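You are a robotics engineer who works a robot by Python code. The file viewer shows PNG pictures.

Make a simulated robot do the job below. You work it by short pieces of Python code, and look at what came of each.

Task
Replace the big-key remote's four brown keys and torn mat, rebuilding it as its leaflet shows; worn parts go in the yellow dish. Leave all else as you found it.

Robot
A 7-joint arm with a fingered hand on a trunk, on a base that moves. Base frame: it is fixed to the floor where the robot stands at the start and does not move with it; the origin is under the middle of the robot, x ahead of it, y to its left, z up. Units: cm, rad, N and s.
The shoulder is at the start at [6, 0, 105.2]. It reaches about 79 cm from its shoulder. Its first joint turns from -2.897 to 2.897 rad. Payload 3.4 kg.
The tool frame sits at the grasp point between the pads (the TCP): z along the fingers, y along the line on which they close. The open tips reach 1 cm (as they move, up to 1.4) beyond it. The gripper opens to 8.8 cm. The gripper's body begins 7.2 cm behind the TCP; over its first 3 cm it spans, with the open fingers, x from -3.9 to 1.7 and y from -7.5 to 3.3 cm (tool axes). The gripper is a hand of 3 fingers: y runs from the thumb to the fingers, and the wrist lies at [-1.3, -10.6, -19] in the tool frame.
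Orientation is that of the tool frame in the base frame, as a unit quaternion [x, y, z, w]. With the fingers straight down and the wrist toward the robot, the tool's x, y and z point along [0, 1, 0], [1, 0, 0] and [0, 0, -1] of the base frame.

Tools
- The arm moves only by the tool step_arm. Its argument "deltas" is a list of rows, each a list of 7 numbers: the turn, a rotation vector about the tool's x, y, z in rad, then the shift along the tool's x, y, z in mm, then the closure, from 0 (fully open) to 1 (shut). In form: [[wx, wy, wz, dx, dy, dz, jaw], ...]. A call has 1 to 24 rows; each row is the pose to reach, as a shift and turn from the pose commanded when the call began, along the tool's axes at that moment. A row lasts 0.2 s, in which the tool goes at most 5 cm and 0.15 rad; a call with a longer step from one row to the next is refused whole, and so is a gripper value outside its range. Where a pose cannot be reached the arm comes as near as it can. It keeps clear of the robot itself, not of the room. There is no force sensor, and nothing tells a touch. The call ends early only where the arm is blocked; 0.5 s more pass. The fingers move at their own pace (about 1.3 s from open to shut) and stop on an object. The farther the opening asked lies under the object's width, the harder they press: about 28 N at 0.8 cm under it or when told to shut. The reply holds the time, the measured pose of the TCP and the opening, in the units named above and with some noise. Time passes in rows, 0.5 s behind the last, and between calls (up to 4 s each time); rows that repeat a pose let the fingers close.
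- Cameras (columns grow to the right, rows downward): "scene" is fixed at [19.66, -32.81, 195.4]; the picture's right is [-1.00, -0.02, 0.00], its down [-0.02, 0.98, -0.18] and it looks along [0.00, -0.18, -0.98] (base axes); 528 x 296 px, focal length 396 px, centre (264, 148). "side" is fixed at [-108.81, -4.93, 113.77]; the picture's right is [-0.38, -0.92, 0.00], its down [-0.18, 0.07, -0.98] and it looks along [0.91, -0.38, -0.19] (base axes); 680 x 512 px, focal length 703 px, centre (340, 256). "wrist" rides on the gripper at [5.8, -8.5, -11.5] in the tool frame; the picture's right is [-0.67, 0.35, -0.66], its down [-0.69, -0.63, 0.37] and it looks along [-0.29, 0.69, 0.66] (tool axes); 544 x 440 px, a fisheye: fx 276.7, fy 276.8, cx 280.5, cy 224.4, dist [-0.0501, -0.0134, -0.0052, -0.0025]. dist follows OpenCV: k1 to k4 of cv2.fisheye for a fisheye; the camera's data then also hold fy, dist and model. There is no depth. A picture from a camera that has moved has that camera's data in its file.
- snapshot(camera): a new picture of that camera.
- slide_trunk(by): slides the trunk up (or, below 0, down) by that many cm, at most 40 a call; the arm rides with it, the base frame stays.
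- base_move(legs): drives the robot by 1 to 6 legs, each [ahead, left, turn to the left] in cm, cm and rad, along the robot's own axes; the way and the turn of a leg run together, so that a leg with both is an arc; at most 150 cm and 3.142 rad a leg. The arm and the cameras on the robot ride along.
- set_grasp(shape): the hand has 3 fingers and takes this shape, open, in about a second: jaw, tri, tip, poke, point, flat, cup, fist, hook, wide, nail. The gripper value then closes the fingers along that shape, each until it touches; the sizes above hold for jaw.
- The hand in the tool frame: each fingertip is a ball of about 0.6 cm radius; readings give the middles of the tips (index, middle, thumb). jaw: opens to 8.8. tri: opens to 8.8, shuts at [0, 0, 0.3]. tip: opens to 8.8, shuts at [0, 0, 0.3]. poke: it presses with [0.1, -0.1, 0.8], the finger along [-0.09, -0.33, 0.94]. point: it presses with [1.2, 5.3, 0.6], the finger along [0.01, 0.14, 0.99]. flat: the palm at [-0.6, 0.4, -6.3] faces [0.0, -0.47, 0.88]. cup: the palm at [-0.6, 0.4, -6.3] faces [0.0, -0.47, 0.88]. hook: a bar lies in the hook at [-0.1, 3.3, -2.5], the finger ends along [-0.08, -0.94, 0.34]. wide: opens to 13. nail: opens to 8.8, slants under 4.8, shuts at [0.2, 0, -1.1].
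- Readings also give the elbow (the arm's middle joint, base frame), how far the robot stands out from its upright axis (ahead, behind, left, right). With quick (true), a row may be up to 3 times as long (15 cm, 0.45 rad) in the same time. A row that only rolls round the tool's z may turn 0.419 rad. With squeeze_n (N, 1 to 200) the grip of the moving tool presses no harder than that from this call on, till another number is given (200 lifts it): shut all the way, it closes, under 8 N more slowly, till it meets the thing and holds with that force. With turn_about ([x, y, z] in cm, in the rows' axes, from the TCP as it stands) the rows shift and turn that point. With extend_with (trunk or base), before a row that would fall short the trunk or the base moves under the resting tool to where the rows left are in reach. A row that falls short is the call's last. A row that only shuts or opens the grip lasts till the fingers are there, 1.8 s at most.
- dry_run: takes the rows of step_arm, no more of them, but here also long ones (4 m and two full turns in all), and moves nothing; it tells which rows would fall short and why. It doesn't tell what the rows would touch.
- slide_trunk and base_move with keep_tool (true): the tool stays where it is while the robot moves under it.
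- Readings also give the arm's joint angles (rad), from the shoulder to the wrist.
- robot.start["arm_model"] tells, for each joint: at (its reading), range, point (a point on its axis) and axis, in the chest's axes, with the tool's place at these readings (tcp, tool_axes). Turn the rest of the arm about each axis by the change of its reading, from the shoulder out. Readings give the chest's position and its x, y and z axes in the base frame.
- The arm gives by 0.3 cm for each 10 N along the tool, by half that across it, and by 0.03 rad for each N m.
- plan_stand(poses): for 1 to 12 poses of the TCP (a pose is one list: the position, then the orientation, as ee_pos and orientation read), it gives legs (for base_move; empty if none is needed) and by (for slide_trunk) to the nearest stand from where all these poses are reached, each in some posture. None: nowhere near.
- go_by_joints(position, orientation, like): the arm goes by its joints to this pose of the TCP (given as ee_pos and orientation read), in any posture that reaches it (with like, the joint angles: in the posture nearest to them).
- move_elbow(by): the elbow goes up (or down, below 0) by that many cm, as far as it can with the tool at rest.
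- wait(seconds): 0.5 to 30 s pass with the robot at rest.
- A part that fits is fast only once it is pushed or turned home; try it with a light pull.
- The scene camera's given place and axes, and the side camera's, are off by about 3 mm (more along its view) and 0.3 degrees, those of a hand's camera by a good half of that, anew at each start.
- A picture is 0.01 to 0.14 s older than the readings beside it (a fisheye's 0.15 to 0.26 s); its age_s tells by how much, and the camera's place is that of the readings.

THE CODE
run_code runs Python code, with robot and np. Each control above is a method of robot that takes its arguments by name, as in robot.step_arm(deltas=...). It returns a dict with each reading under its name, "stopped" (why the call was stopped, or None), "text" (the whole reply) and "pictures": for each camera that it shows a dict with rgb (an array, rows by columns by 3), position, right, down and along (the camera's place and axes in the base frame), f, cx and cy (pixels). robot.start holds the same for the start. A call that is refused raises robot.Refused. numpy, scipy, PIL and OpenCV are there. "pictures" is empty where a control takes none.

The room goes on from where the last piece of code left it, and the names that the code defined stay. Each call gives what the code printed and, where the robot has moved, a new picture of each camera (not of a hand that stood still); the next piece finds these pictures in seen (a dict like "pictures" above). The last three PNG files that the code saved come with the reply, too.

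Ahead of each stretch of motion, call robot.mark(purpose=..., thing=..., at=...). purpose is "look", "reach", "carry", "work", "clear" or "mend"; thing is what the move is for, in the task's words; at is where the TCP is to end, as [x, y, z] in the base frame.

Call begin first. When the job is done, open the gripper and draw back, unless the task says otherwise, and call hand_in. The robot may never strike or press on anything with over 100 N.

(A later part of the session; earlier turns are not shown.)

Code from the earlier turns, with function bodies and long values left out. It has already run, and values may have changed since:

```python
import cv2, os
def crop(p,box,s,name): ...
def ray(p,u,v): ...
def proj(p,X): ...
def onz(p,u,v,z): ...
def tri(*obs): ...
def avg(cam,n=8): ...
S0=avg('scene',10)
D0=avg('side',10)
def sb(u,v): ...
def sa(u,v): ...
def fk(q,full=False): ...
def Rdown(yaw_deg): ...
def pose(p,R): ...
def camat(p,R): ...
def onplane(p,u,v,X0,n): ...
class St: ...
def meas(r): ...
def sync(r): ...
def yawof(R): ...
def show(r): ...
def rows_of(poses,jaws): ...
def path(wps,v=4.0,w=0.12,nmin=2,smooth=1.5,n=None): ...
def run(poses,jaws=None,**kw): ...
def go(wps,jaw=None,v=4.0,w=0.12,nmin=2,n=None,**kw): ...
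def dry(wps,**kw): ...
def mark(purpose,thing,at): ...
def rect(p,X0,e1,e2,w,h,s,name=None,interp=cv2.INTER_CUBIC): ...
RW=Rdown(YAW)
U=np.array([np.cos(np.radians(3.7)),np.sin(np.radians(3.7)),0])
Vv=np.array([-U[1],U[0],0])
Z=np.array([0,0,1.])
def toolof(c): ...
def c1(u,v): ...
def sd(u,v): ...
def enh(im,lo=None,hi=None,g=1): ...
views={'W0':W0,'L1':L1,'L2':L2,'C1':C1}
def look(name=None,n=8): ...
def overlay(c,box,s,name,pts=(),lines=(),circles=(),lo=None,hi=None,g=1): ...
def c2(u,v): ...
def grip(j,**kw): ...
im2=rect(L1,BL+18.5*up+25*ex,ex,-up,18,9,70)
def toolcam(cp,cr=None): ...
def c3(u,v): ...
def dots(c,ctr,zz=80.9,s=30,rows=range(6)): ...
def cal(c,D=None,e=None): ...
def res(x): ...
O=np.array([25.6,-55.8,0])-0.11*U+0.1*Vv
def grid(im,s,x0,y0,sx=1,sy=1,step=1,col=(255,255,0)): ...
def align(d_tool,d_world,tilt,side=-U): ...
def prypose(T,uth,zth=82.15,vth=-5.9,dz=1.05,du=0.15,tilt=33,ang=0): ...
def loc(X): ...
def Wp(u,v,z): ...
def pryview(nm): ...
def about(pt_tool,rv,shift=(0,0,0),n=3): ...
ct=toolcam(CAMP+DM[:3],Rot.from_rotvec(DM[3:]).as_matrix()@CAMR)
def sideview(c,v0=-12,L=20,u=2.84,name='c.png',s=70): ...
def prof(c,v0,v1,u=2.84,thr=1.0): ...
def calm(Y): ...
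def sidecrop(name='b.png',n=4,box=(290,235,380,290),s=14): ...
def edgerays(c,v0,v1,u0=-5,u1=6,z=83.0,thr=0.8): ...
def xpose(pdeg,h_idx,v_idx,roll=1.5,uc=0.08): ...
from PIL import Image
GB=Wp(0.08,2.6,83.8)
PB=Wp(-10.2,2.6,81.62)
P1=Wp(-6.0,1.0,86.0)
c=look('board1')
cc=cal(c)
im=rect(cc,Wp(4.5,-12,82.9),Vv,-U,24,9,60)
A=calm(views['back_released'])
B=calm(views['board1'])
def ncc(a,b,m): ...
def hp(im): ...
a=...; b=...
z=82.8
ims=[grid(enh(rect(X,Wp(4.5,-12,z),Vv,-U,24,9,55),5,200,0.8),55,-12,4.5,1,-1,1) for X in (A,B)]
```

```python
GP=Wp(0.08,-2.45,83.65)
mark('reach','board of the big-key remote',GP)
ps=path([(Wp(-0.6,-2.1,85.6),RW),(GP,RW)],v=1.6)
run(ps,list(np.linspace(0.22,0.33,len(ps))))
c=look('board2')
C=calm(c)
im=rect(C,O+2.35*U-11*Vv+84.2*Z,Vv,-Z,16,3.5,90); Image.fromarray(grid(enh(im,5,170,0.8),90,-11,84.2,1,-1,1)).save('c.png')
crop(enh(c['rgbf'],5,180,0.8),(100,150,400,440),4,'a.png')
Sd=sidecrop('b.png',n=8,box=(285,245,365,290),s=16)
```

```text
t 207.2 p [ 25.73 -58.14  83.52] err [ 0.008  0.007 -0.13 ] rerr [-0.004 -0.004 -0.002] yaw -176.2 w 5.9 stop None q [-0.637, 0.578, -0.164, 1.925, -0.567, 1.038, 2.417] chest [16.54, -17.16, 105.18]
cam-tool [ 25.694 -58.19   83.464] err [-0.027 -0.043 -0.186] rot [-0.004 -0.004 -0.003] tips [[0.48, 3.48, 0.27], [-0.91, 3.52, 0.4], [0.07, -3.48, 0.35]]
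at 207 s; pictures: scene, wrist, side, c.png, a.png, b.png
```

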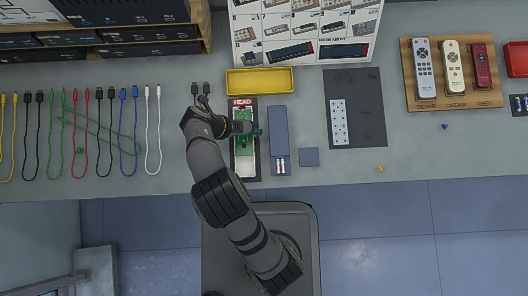

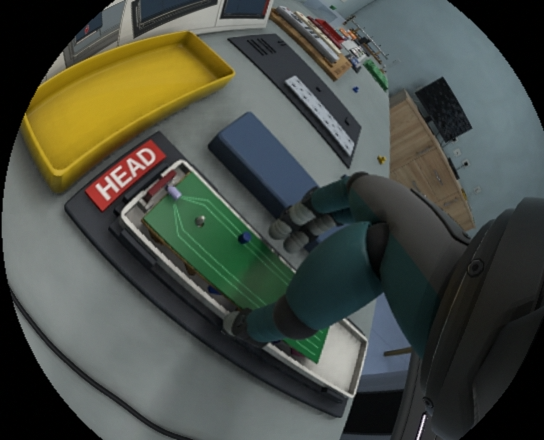

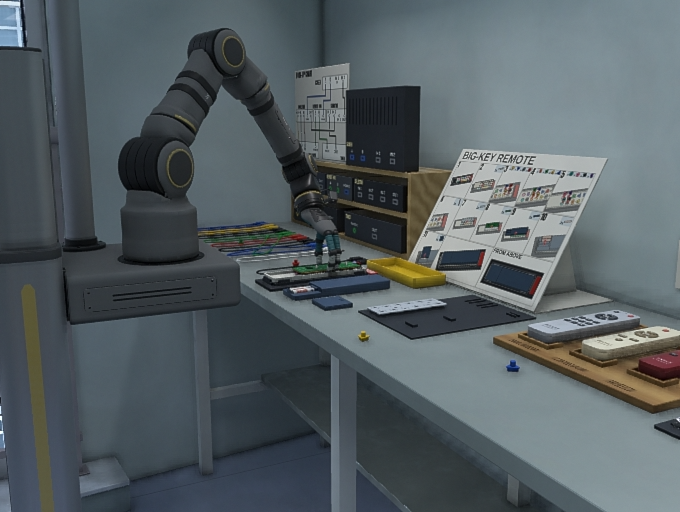

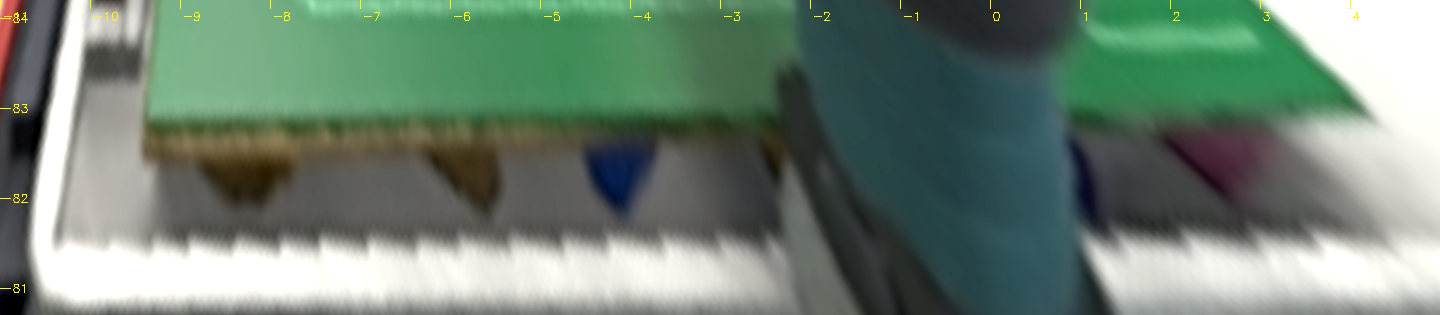

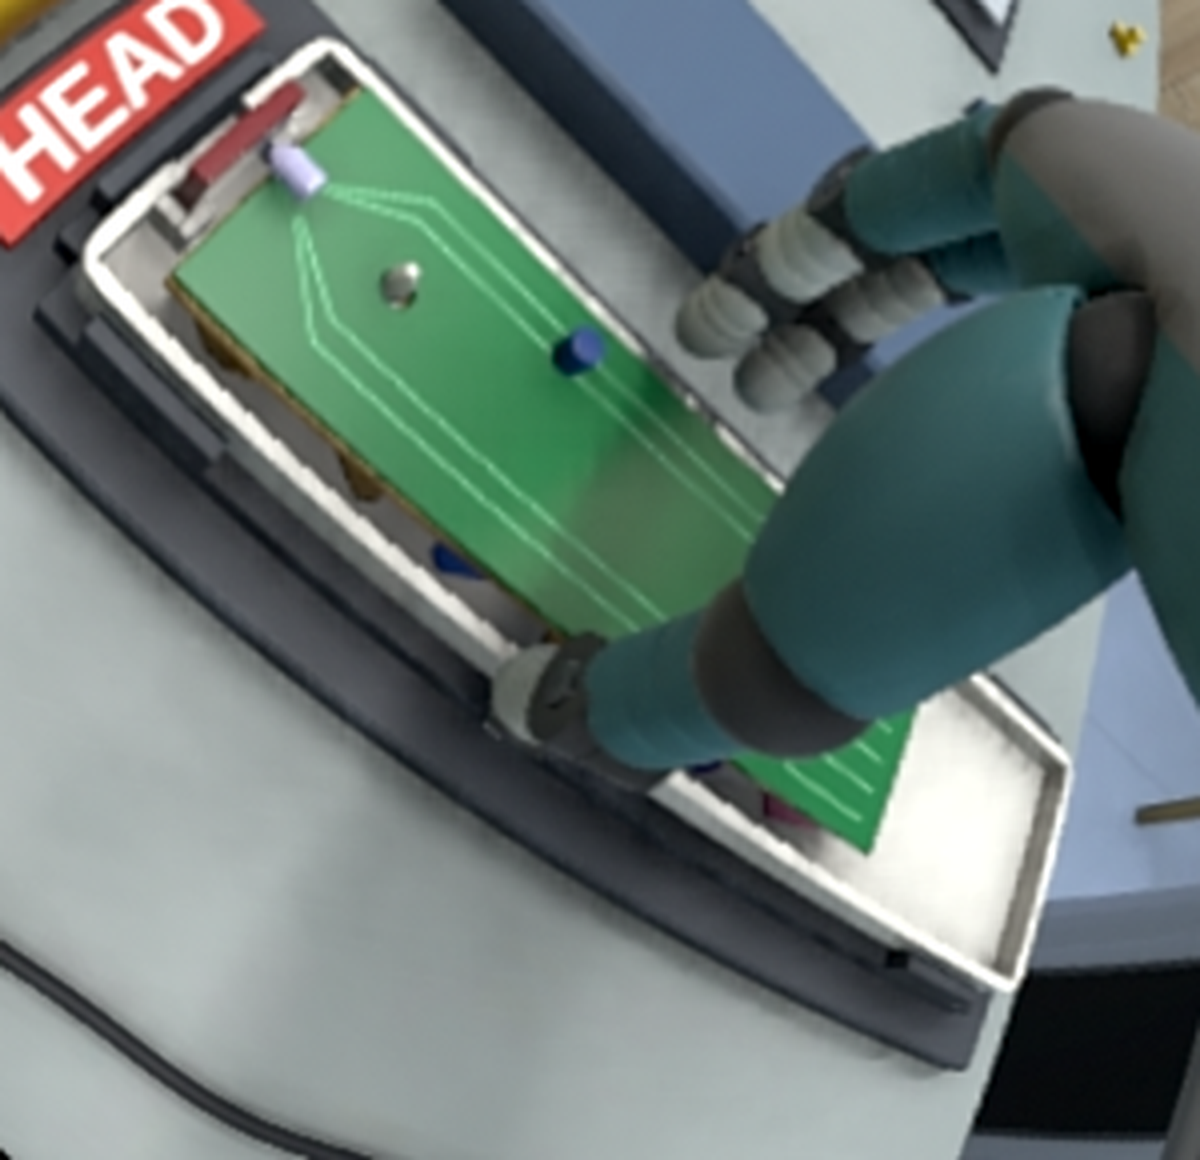

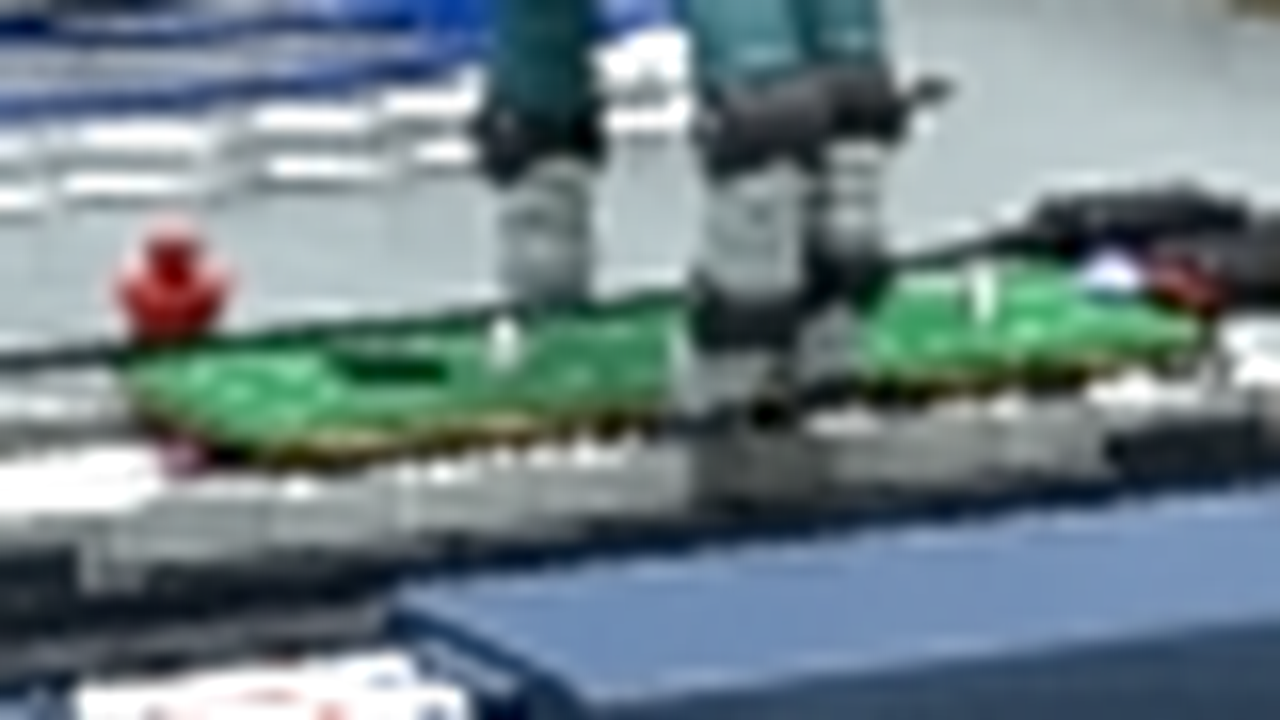

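```python
for z in (82.9,):
    ims=[grid(enh(rect(X,Wp(4.0,-11.5,z),Vv,-U,17,8,80),5,200,0.8),80,-11.5,4.0,1,-1,1) for X in (B,C)]
    Image.fromarray(np.vstack(ims)).save('a.png')
def uprof(X,z,v0,v1,u0=-3.5,u1=3.8,s=100):
    im=rect(X,Wp(u0,v0,z),U,Vv,u1-u0,v1-v0,s).astype(float).mean(0); return u0+(np.arange(im.shape[0])+.5)/s,im
from scipy.signal import find_peaks
for nm,X in (('A',A),('B',B),('C',C)):
    for z in (82.3,82.9):
        u,p=uprof(X,z,-7,-5.5) if nm!='A' else uprof(X,z,-4,-3)
        g=p.mean(1); pk,_=find_peaks(g,prominence=8); print(nm,z,loc(X['position']),u[pk].round(2))
p,R=C['tool']; print(loc(p+np.array(c['tips'])@R.T))
```

```text
A 82.3 [-1.689 -3.167 93.305] [-3.22 -2.86 -2.34 -1.5  -1.02  1.26]
A 82.9 [-1.689 -3.167 93.305] [-3.14 -2.78 -2.3  -1.5  -1.06]
B 82.3 [ 2.592 -4.777 97.594] [-2.58 -1.44 -0.96  1.3   1.78  3.11  3.47]
B 82.9 [ 2.592 -4.777 97.594] [-3.2  -2.38 -1.27 -0.82  1.34  1.8   3.08  3.44]
C 82.3 [ 8.709 -8.198 95.199] [-2.72 -1.9  -1.44  0.82  1.28  2.86  3.7 ]
C 82.9 [ 8.709 -8.198 95.199] [-2.6  -2.18 -1.42 -0.96  1.18  1.62  3.12]
[[-3.41  -2.957 83.233]
 [-3.455 -1.566 83.109]
 [ 3.548 -2.525 83.129]]
at 207 s; pictures: a.png
```

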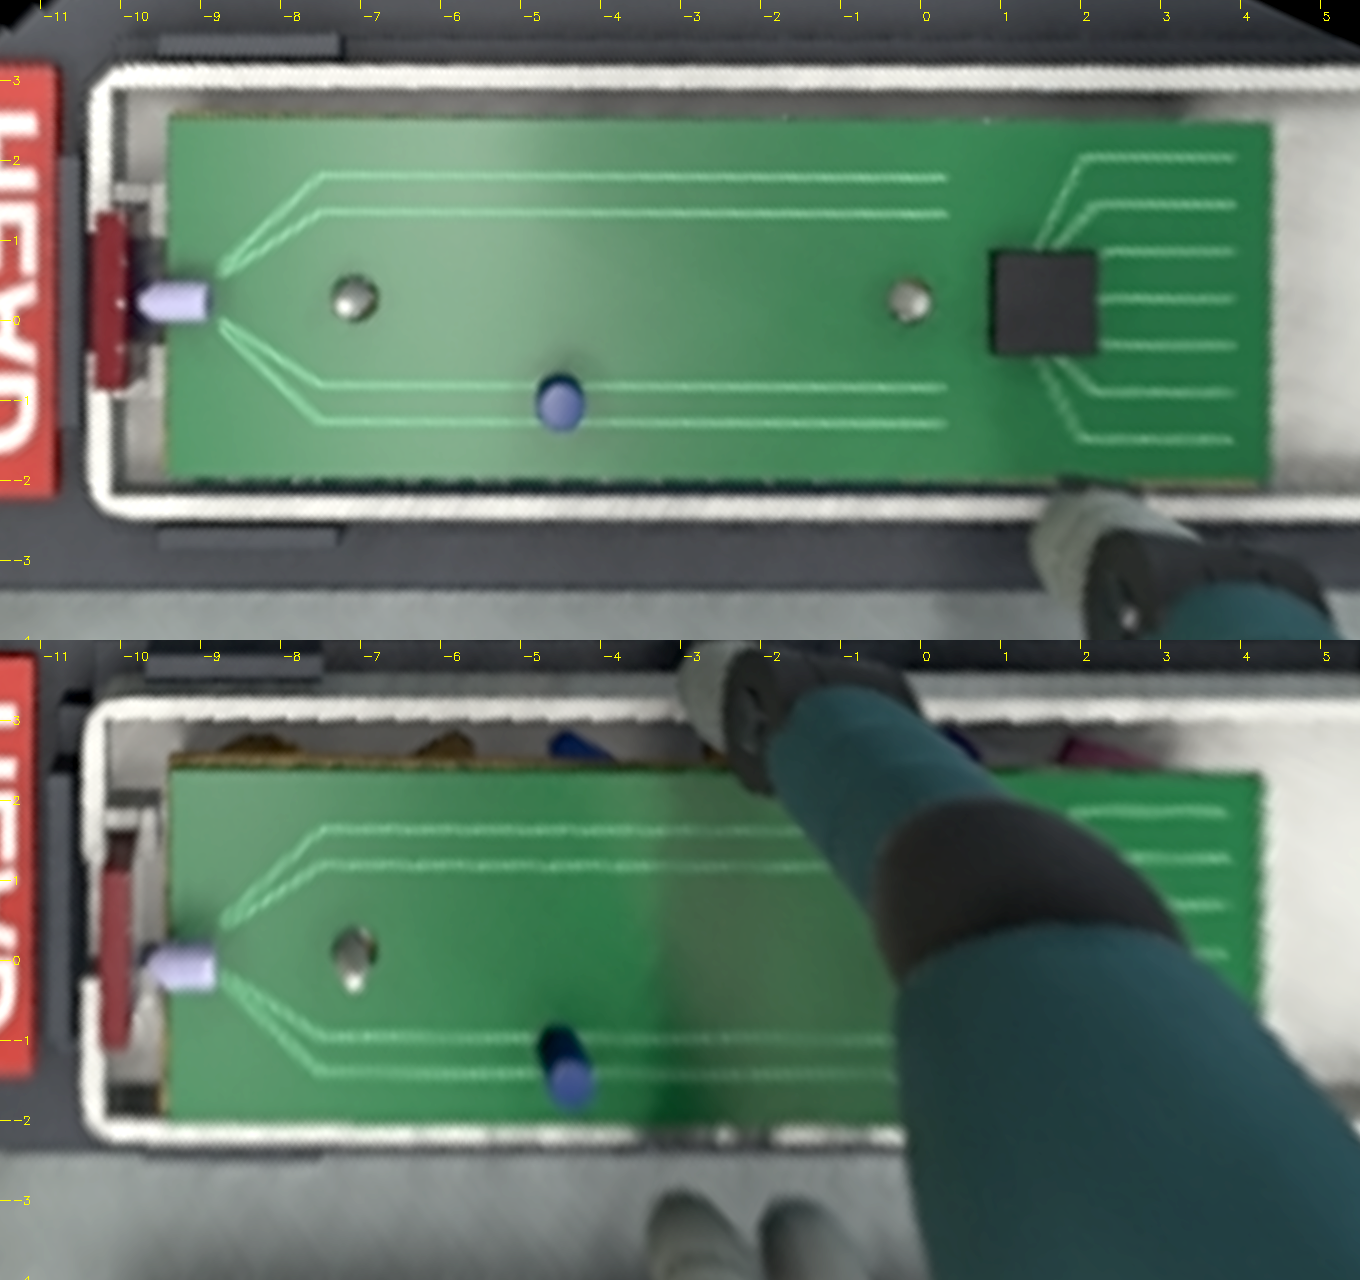

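```python
GP=Wp(0.10,-2.45,83.55)
mark('reach','board of the big-key remote',GP)
run([(GP,RW)],[0.36])
grip(1.0,squeeze_n=6)
cg=look('board_gripped',n=2)
mark('carry','board of the big-key remote',GP+1.6*Z)
go([(GP+1.6*Z,RW)],n=4)
c=look('board_up',n=3)
crop(enh(c['rgbf'],5,180,0.8),(100,150,400,440),4,'a.png')
Sd=sidecrop('b.png',n=3,box=(285,240,365,290),s=16)
```

```text
t 208.2 p [ 25.76 -58.14  83.4 ] err [ 0.018  0.006 -0.15 ] rerr [-0.004 -0.004 -0.002] yaw -176.2 w 5.73 stop None q [-0.635, 0.579, -0.166, 1.925, -0.567, 1.037, 2.416] chest [16.54, -17.16, 105.18]
t 210.0 p [ 25.67 -58.25  83.59] err [-0.072 -0.104  0.04 ] rerr [-0.006 -0.003 -0.002] yaw -176.2 w 3.21 stop None q [-0.635, 0.576, -0.166, 1.925, -0.569, 1.04, 2.416] chest [16.51, -17.14, 105.18]
cam-tool [ 25.564 -58.076  83.561] err [-0.178  0.07   0.011] rot [-0.004 -0.003 -0.004] tips [[0.48, 1.89, 0.38], [-0.85, 2.18, 0.32], [0.02, -2.26, 0.14]]
t 211.3 p [ 25.71 -58.22  84.96] err [-0.032 -0.074 -0.19 ] rerr [-0.006 -0.003 -0.002] yaw -176.2 w 2.86 stop None q [-0.637, 0.539, -0.168, 1.927, -0.564, 1.07, 2.395] chest [16.54, -17.16, 105.17]
cam-tool [ 25.77  -58.106  84.824] err [ 0.029  0.039 -0.326] rot [-0.003 -0.004 -0.002] tips [[0.43, 1.59, 0.21], [-0.89, 1.8, 0.31], [-0.02, -2.01, 0.18]]
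at 211 s; pictures: scene, wrist, side, a.png, b.png
```

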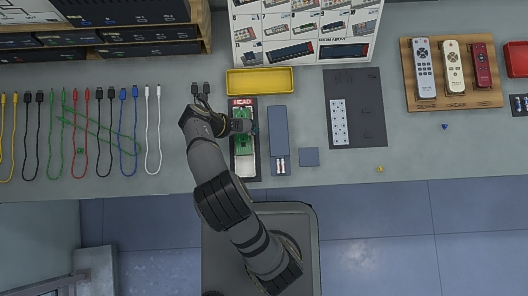

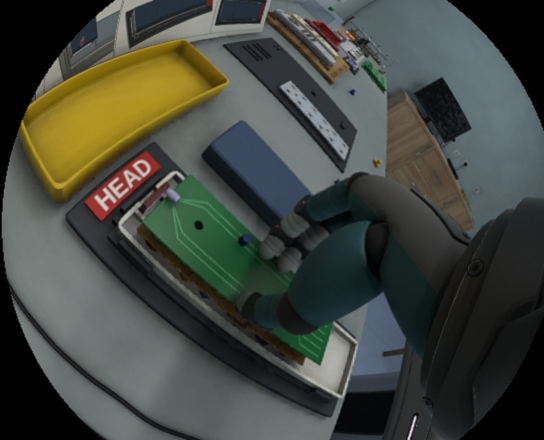

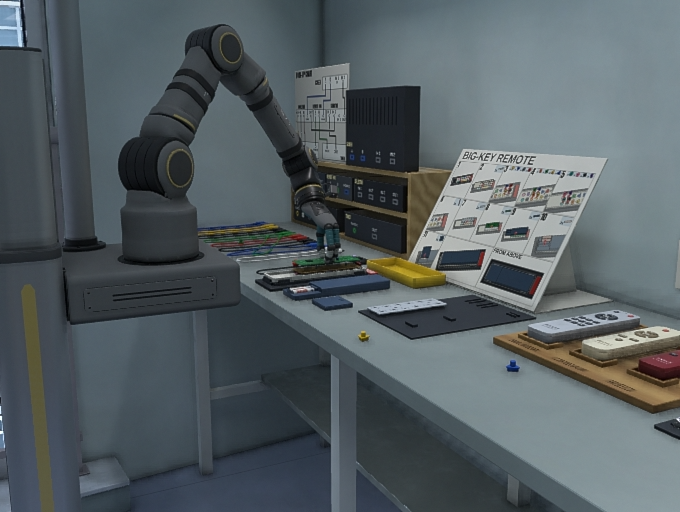

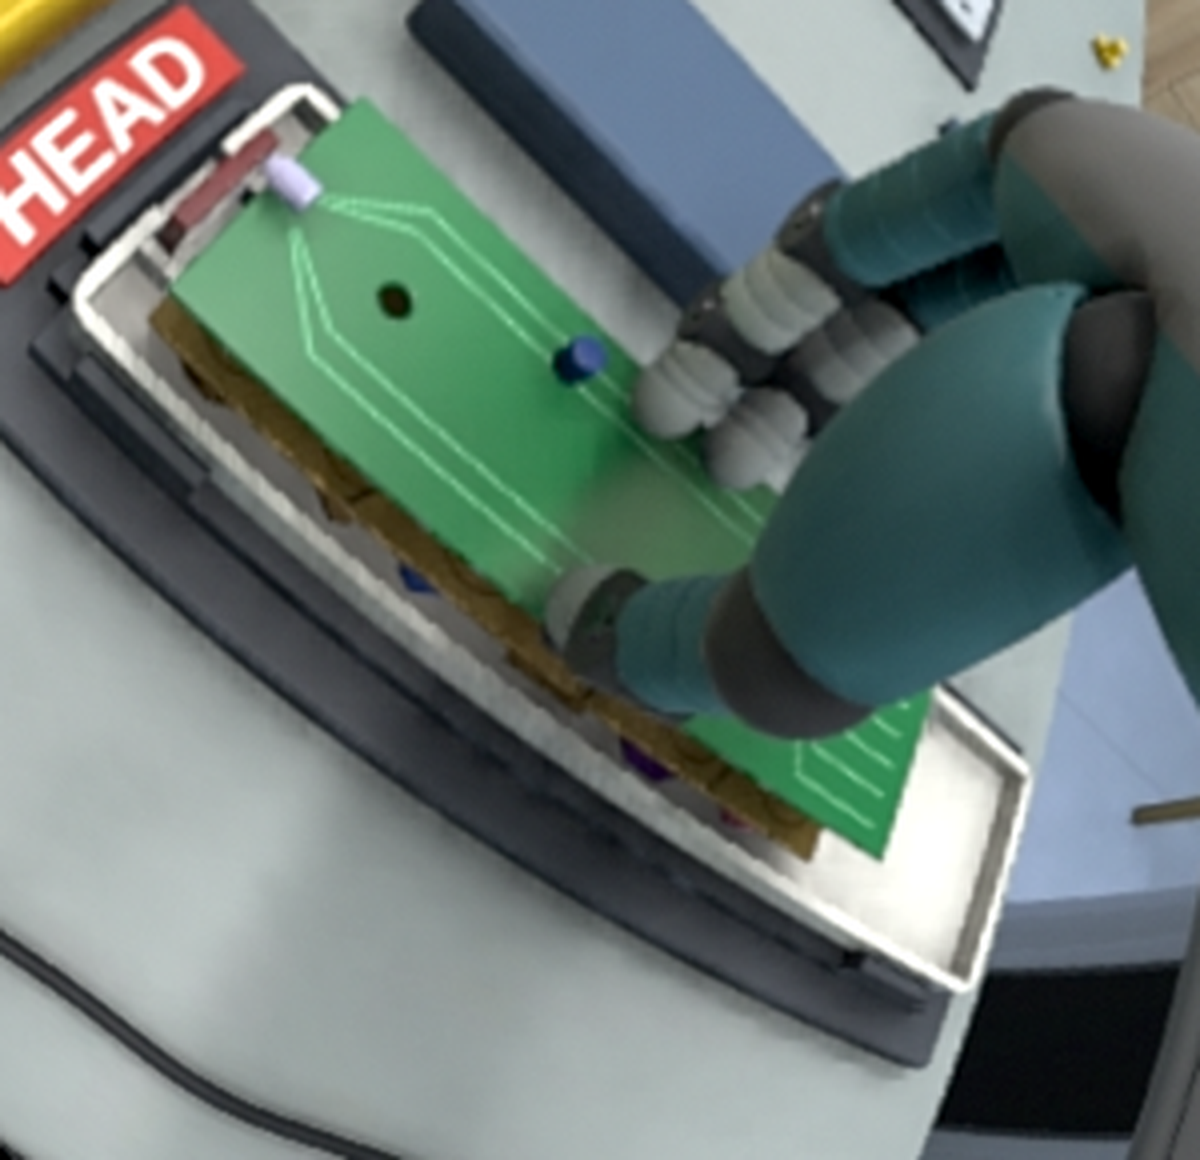

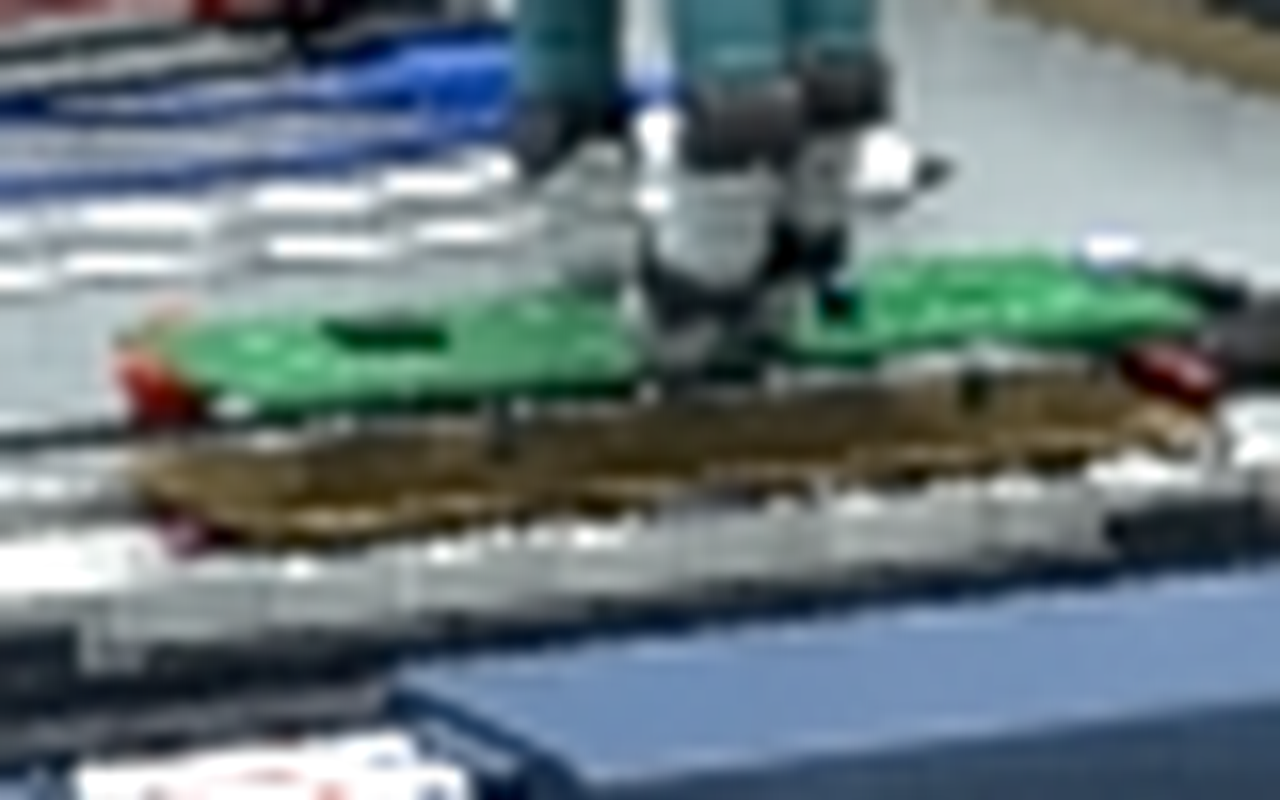

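```python
r=robot.snapshot(camera='wrist'); print(r['time_s'],r['width'],r['fingertips'])
c2=look('board_up2',n=6)
a=enh(views['board_up']['rgbf'],5,180,0.8); b=enh(c2['rgbf'],5,180,0.8)
Image.fromarray(np.hstack([a[160:380,130:350],b[160:380,130:350]])).resize((1540,770),Image.LANCZOS).save('a.png')
ims=[grid(enh(rect(X,np.array([2,-72,80.6]),np.array([0,1.,0]),np.array([-1.,0,0]),20,18,35),5,120,0.8),35,-72,2,1,-1,2) for X in (calm(views['back_released']),B)]
Image.fromarray(np.hstack(ims)).save('b.png')
im=rect(S0,np.array([2,-72,80.6]),np.array([0,1.,0]),np.array([-1.,0,0]),20,18,35)
im2=rect(D0,np.array([2,-72,80.6]),np.array([0,1.,0]),np.array([-1.,0,0]),20,18,35)
Image.fromarray(np.hstack([grid(enh(im,30,120,0.8),35,-72,2,1,-1,2),grid(enh(im2,5,120,0.8),35,-72,2,1,-1,2)])).save('c.png')
```

```text
Traceback (most recent call last):
  File "code64", line 2, in <module>
    r=robot.snapshot(camera='wrist'); print(r['time_s'],r['width'],r['fingertips'])
                                            ~^^^^^^^^^^
KeyError: 'time_s'
at 211 s; pictures: none, as the robot has not moved
```

```python
c2=look('board_up2',n=6)
a=enh(views['board_up']['rgbf'],5,180,0.8); b=enh(c2['rgbf'],5,180,0.8)
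Image.fromarray(np.hstack([a[160:380,130:350],b[160:380,130:350]])).resize((1540,770),Image.LANCZOS).save('a.png')
ims=[grid(enh(rect(X,np.array([2,-72,80.6]),np.array([0,1.,0]),np.array([-1.,0,0]),20,18,35),5,120,0.8),35,-72,2,1,-1,2) for X in (calm(views['back_released']),B)]
Image.fromarray(np.hstack(ims)).save('b.png')
im=rect(S0,np.array([2,-72,80.6]),np.array([0,1.,0]),np.array([-1.,0,0]),20,18,35)
im2=rect(D0,np.array([2,-72,80.6]),np.array([0,1.,0]),np.array([-1.,0,0]),20,18,35)
Image.fromarray(np.hstack([grid(enh(im,30,120,0.8),35,-72,2,1,-1,2),grid(enh(im2,5,120,0.8),35,-72,2,1,-1,2)])).save('c.png')
```

```text
cam-tool [ 25.77  -58.106  84.824] err [ 0.029  0.039 -0.326] rot [-0.003 -0.004 -0.002] tips [[0.43, 1.59, 0.21], [-0.89, 1.8, 0.31], [-0.02, -2.01, 0.18]]
at 211 s; pictures: a.png, b.png, c.png
```

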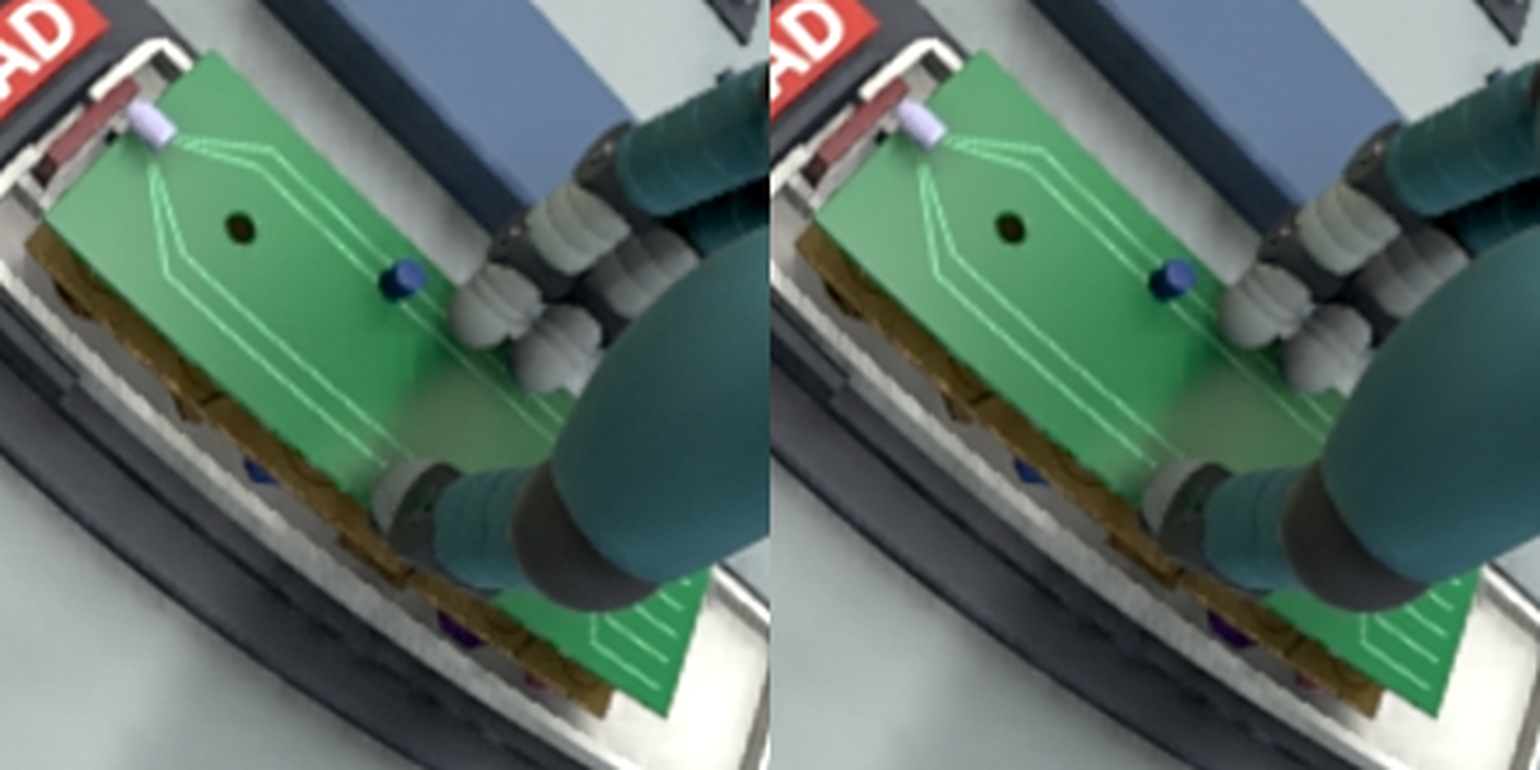

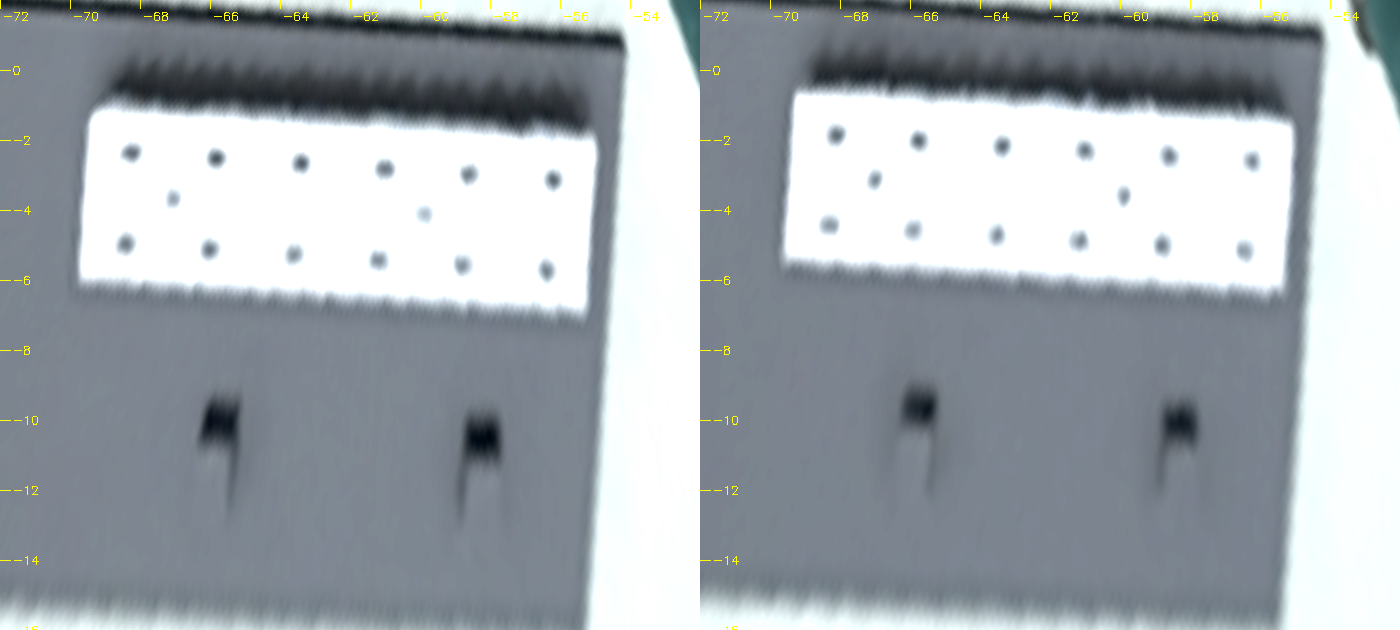

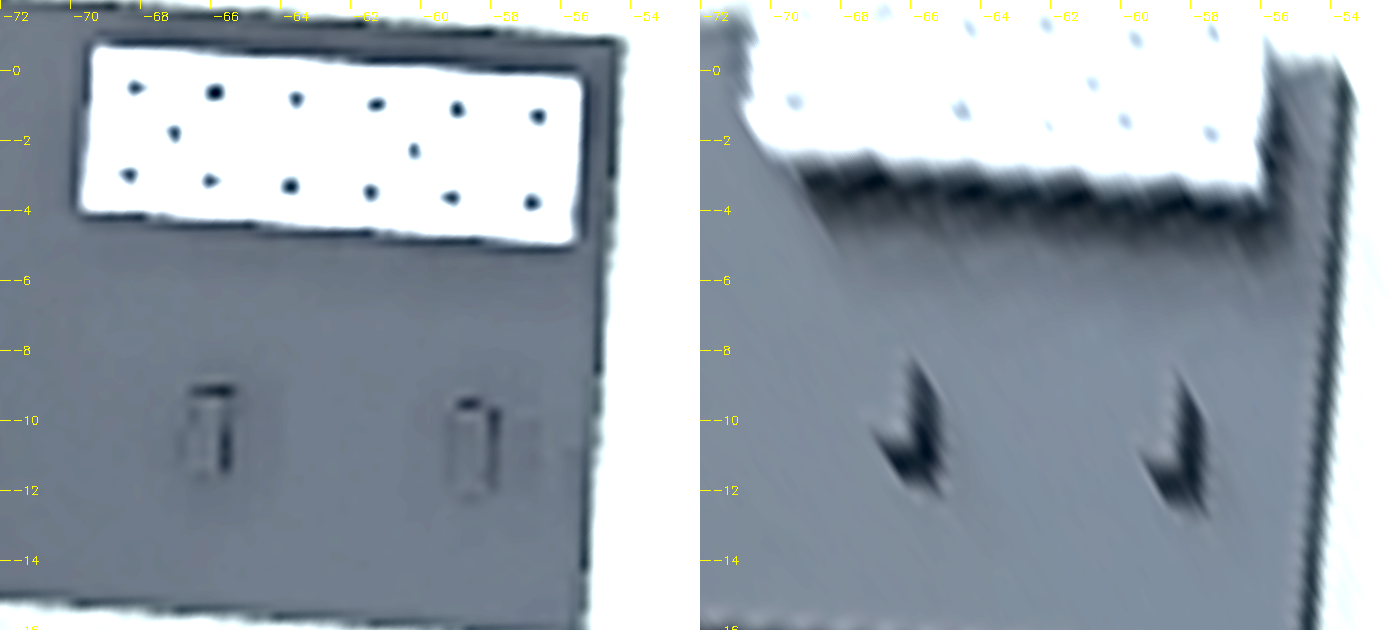

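```python
def toolview(c,zt,x0=-9,x1=9,y0=-4,y1=4,s=60):
    # plane z_tool=zt ; picture right = -x_tool (tailward), down = +y_tool (-U)
    t=dict(c); t.update({k:ct[k] for k in('position','right','down','along')})
    return rect(t,np.array([x1,y0,zt]),np.array([-1.,0,0]),np.array([0,1.,0]),x1-x0,y1-y0,s),t
def tcam(c):
    t=dict(c); t.update({k:ct[k] for k in('position','right','down','along')}); return t
def tprof(c,zt,x0,x1,y0=-2.6,y1=2.6,s=100):
    im=rect(tcam(c),np.array([x0,y0,zt]),np.array([0,1.,0]),np.array([1.,0,0]),y1-y0,x1-x0,s).astype(float).mean(0); return y0+(np.arange(im.shape[0])+.5)/s,im
for nm in('board2','board_gripped','board_up2'):
    for zt in(0.6,0.8,1.0):
        y,p=tprof(views[nm],zt,3.2,4.4); g=p.mean(1); pk,_=find_peaks(g,prominence=8); print(nm,zt,y[pk].round(2))
ims=[grid(enh(toolview(views[nm],zt)[0],5,200,0.8),60,9,-4,-1,1,1) for nm,zt in(('board2',0.62),('board_up2',0.85))]
Image.fromarray(np.vstack(ims)).save('a.png')
```

```text
board2 0.6 [-1.54 -1.1   1.05  1.51  2.28]
board2 0.8 [-1.42 -0.97  1.21  1.68  2.45]
board2 1.0 [-1.31 -0.85  1.36  1.83]
board_gripped 0.6 [-1.66 -1.22  0.94  1.38  2.18]
board_gripped 0.8 [-1.56 -1.1   1.08  1.54  2.35]
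board_gripped 1.0 [-1.44 -0.98  1.23  1.7   2.52]
board_up2 0.6 [-1.68 -1.23  0.92  1.36  2.19]
board_up2 0.8 [-1.57 -1.1   1.06  1.52]
board_up2 1.0 [-1.46 -0.99  1.23  1.68]
at 211 s; pictures: a.png
```

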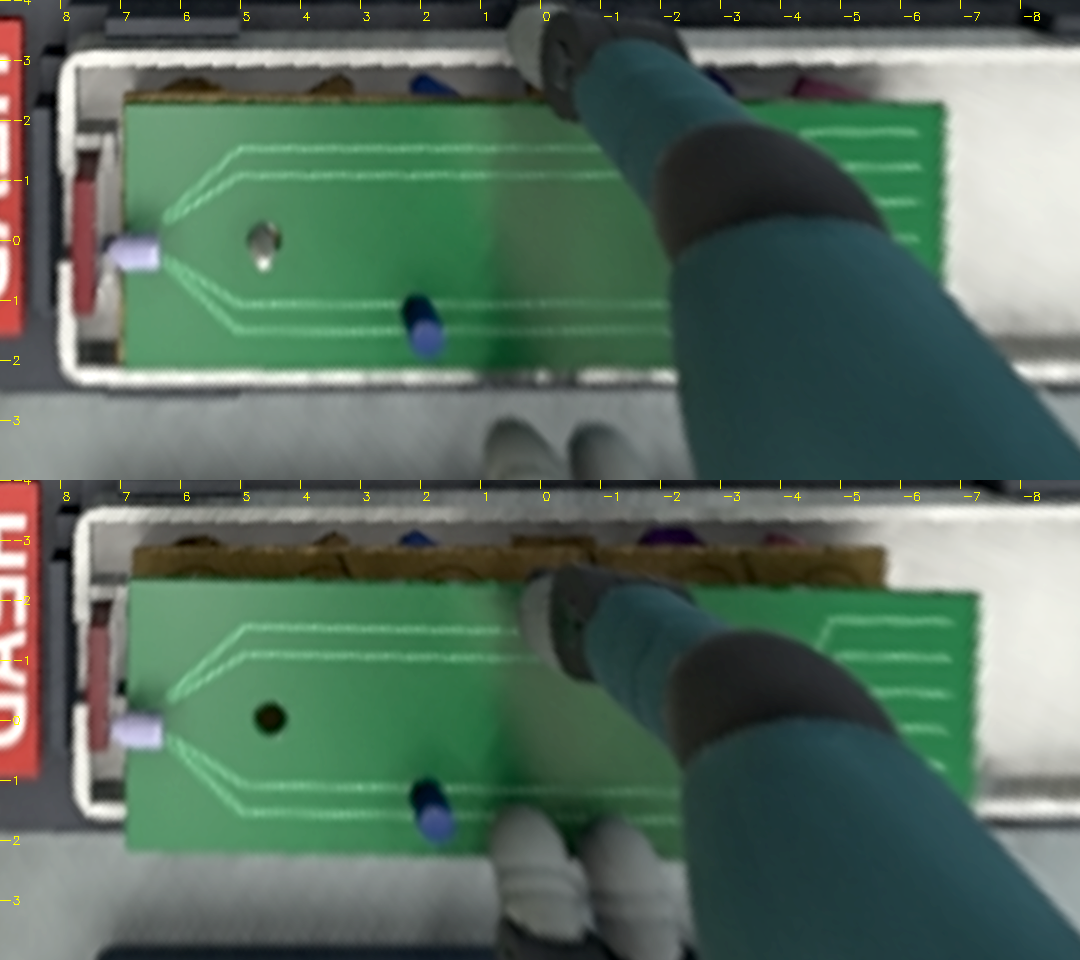

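```python
PP=np.array([-11.35,-61.95,81.85])
mark('carry','board of the big-key remote',PP)
go([(np.array([23.5,-58.4,85.9]),RW),(np.array([-8.0,-61.6,85.0]),RW),(PP+1.6*Z,RW),(PP,RW)],v=2.6)
c=look('board_on_rests',n=3)
crop(enh(c['rgbf'],5,180,0.8),(60,110,400,440),3.5,'a.png')
Sd=sidecrop('b.png',n=3,box=(360,280,500,350),s=9)
im=rect(calm(c),np.array([-4,-72,80.95]),np.array([0,1.,0]),np.array([-1.,0,0]),20,12,60); Image.fromarray(grid(enh(im,5,150,0.8),60,-72,-4,1,-1,1)).save('c.png')
```

```text
t 215.7 p [-11.36 -62.    81.76] err [-0.01 -0.05 -0.09] rerr [ 0.    -0.003 -0.005] yaw -176.0 w 2.72 stop None q [0.131, 0.737, -0.424, 1.794, -0.717, 0.464, 1.747] chest [16.53, -17.18, 105.06]
cam-tool [-11.412 -61.967  81.647] err [-0.062 -0.017 -0.203] rot [-0.002 -0.002 -0.005] tips [[0.43, 1.59, 0.21], [-0.98, 1.52, 0.16], [0.07, -1.87, 0.08]]
at 216 s; pictures: scene, wrist, side, a.png, b.png, c.png
```

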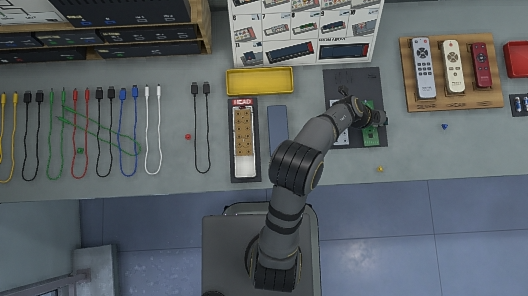

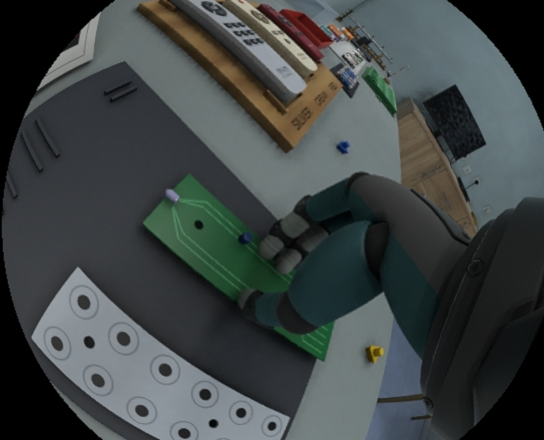

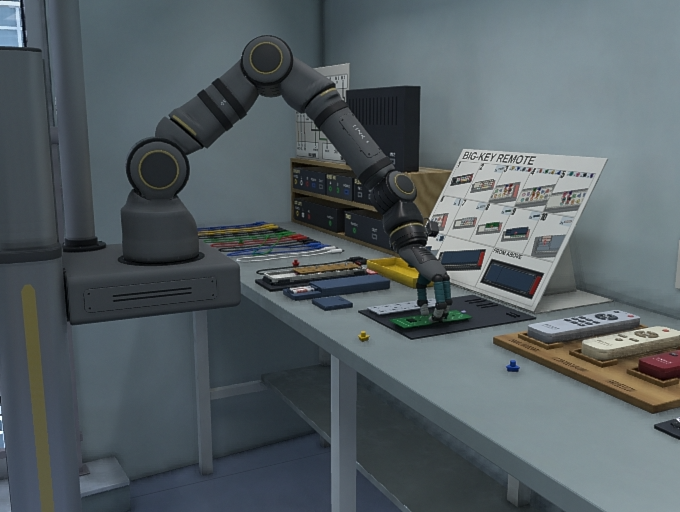

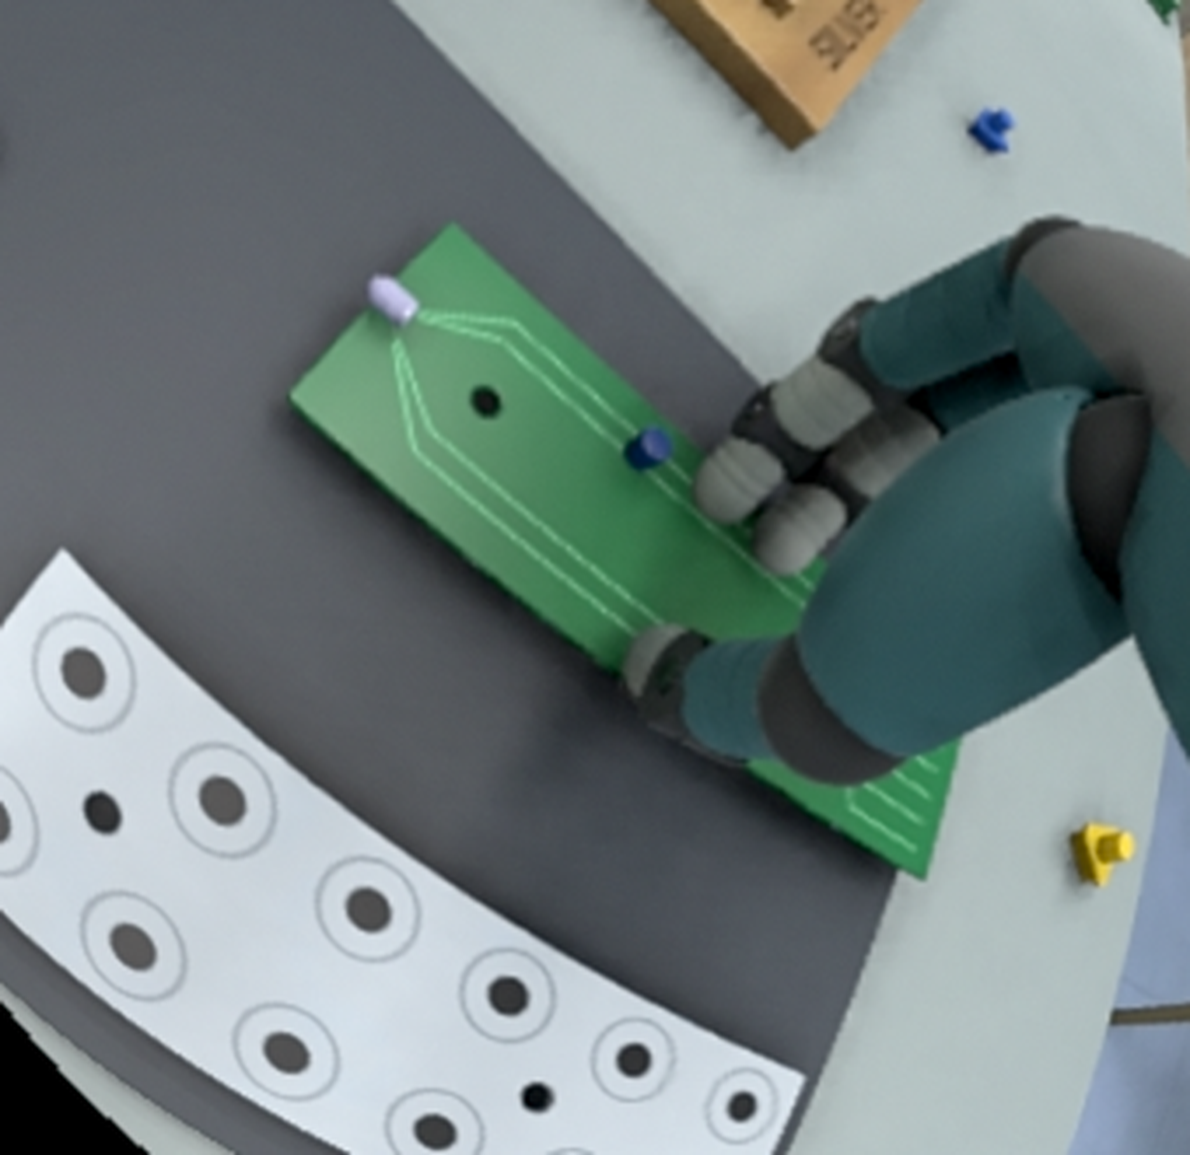

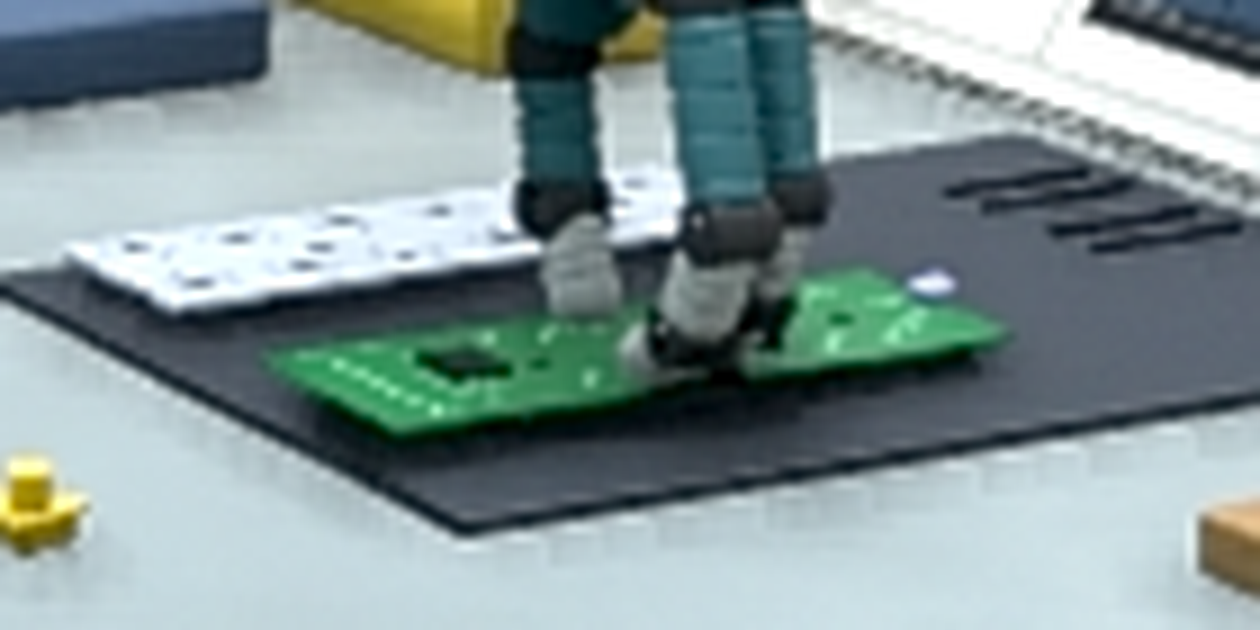

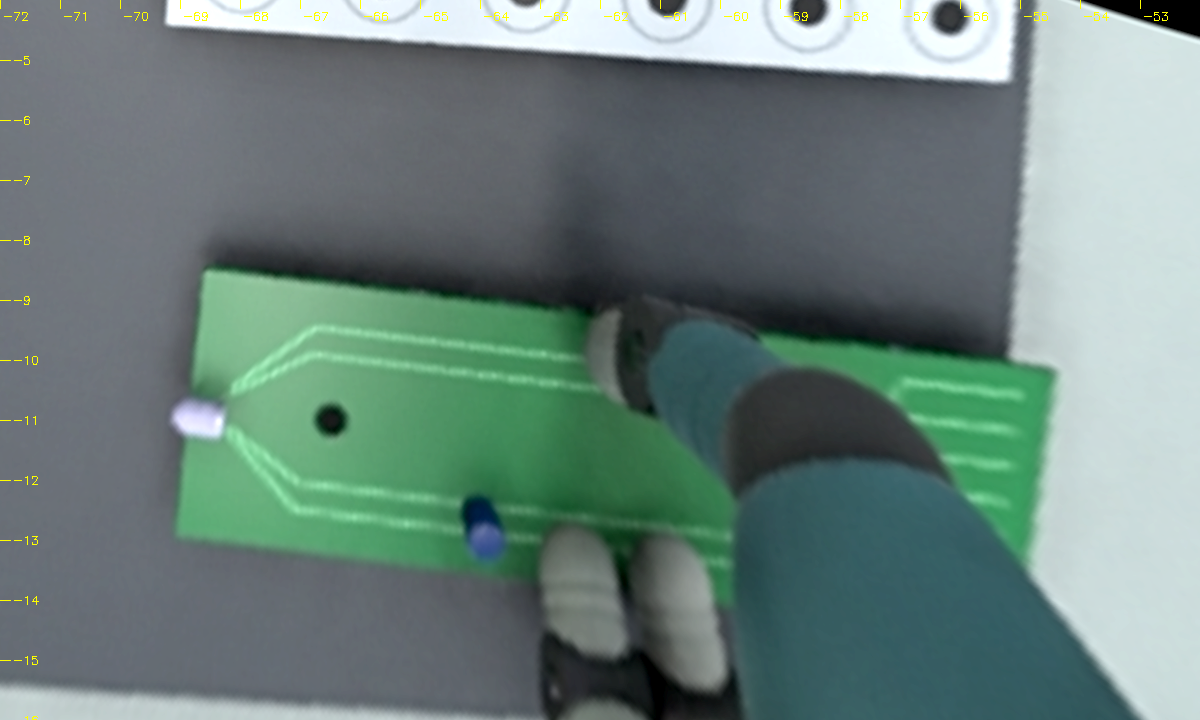

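```python
go([(PP-0.15*Z,RW)],n=1)
mark('clear','board of the big-key remote',PP)
grip(0.30)
c=look('board_released',n=6)
crop(enh(c['rgbf'],5,180,0.8),(60,110,400,440),3.5,'a.png')
Sd=sidecrop('b.png',n=3,box=(360,280,500,350),s=9)
im=rect(calm(c),np.array([1,-72,81.0]),np.array([0,1.,0]),np.array([-1.,0,0]),20,16,60); Image.fromarray(grid(enh(im,5,190,0.8),60,-72,1,1,-1,1)).save('c.png')
```

```text
t 216.2 p [-11.43 -61.85  81.55] err [-0.08  0.1  -0.15] rerr [ 0.    -0.003 -0.005] yaw -176.0 w 2.72 stop None q [0.129, 0.74, -0.426, 1.796, -0.719, 0.463, 1.751] chest [16.53, -17.18, 105.06]
t 217.7 p [-11.34 -61.94  81.76] err [0.01 0.01 0.06] rerr [-0.001 -0.001 -0.005] yaw -176.0 w 6.43 stop None q [0.129, 0.737, -0.426, 1.798, -0.719, 0.461, 1.751] chest [16.55, -17.16, 105.06]
cam-tool [-11.349 -61.924  81.705] err [0.001 0.026 0.005] rot [-0.002 -0.003 -0.004] tips [[0.49, 4.1, 0.26], [-0.97, 4.11, 0.33], [0.06, -3.79, 0.24]]
at 218 s; pictures: scene, wrist, side, a.png, b.png, c.png
```

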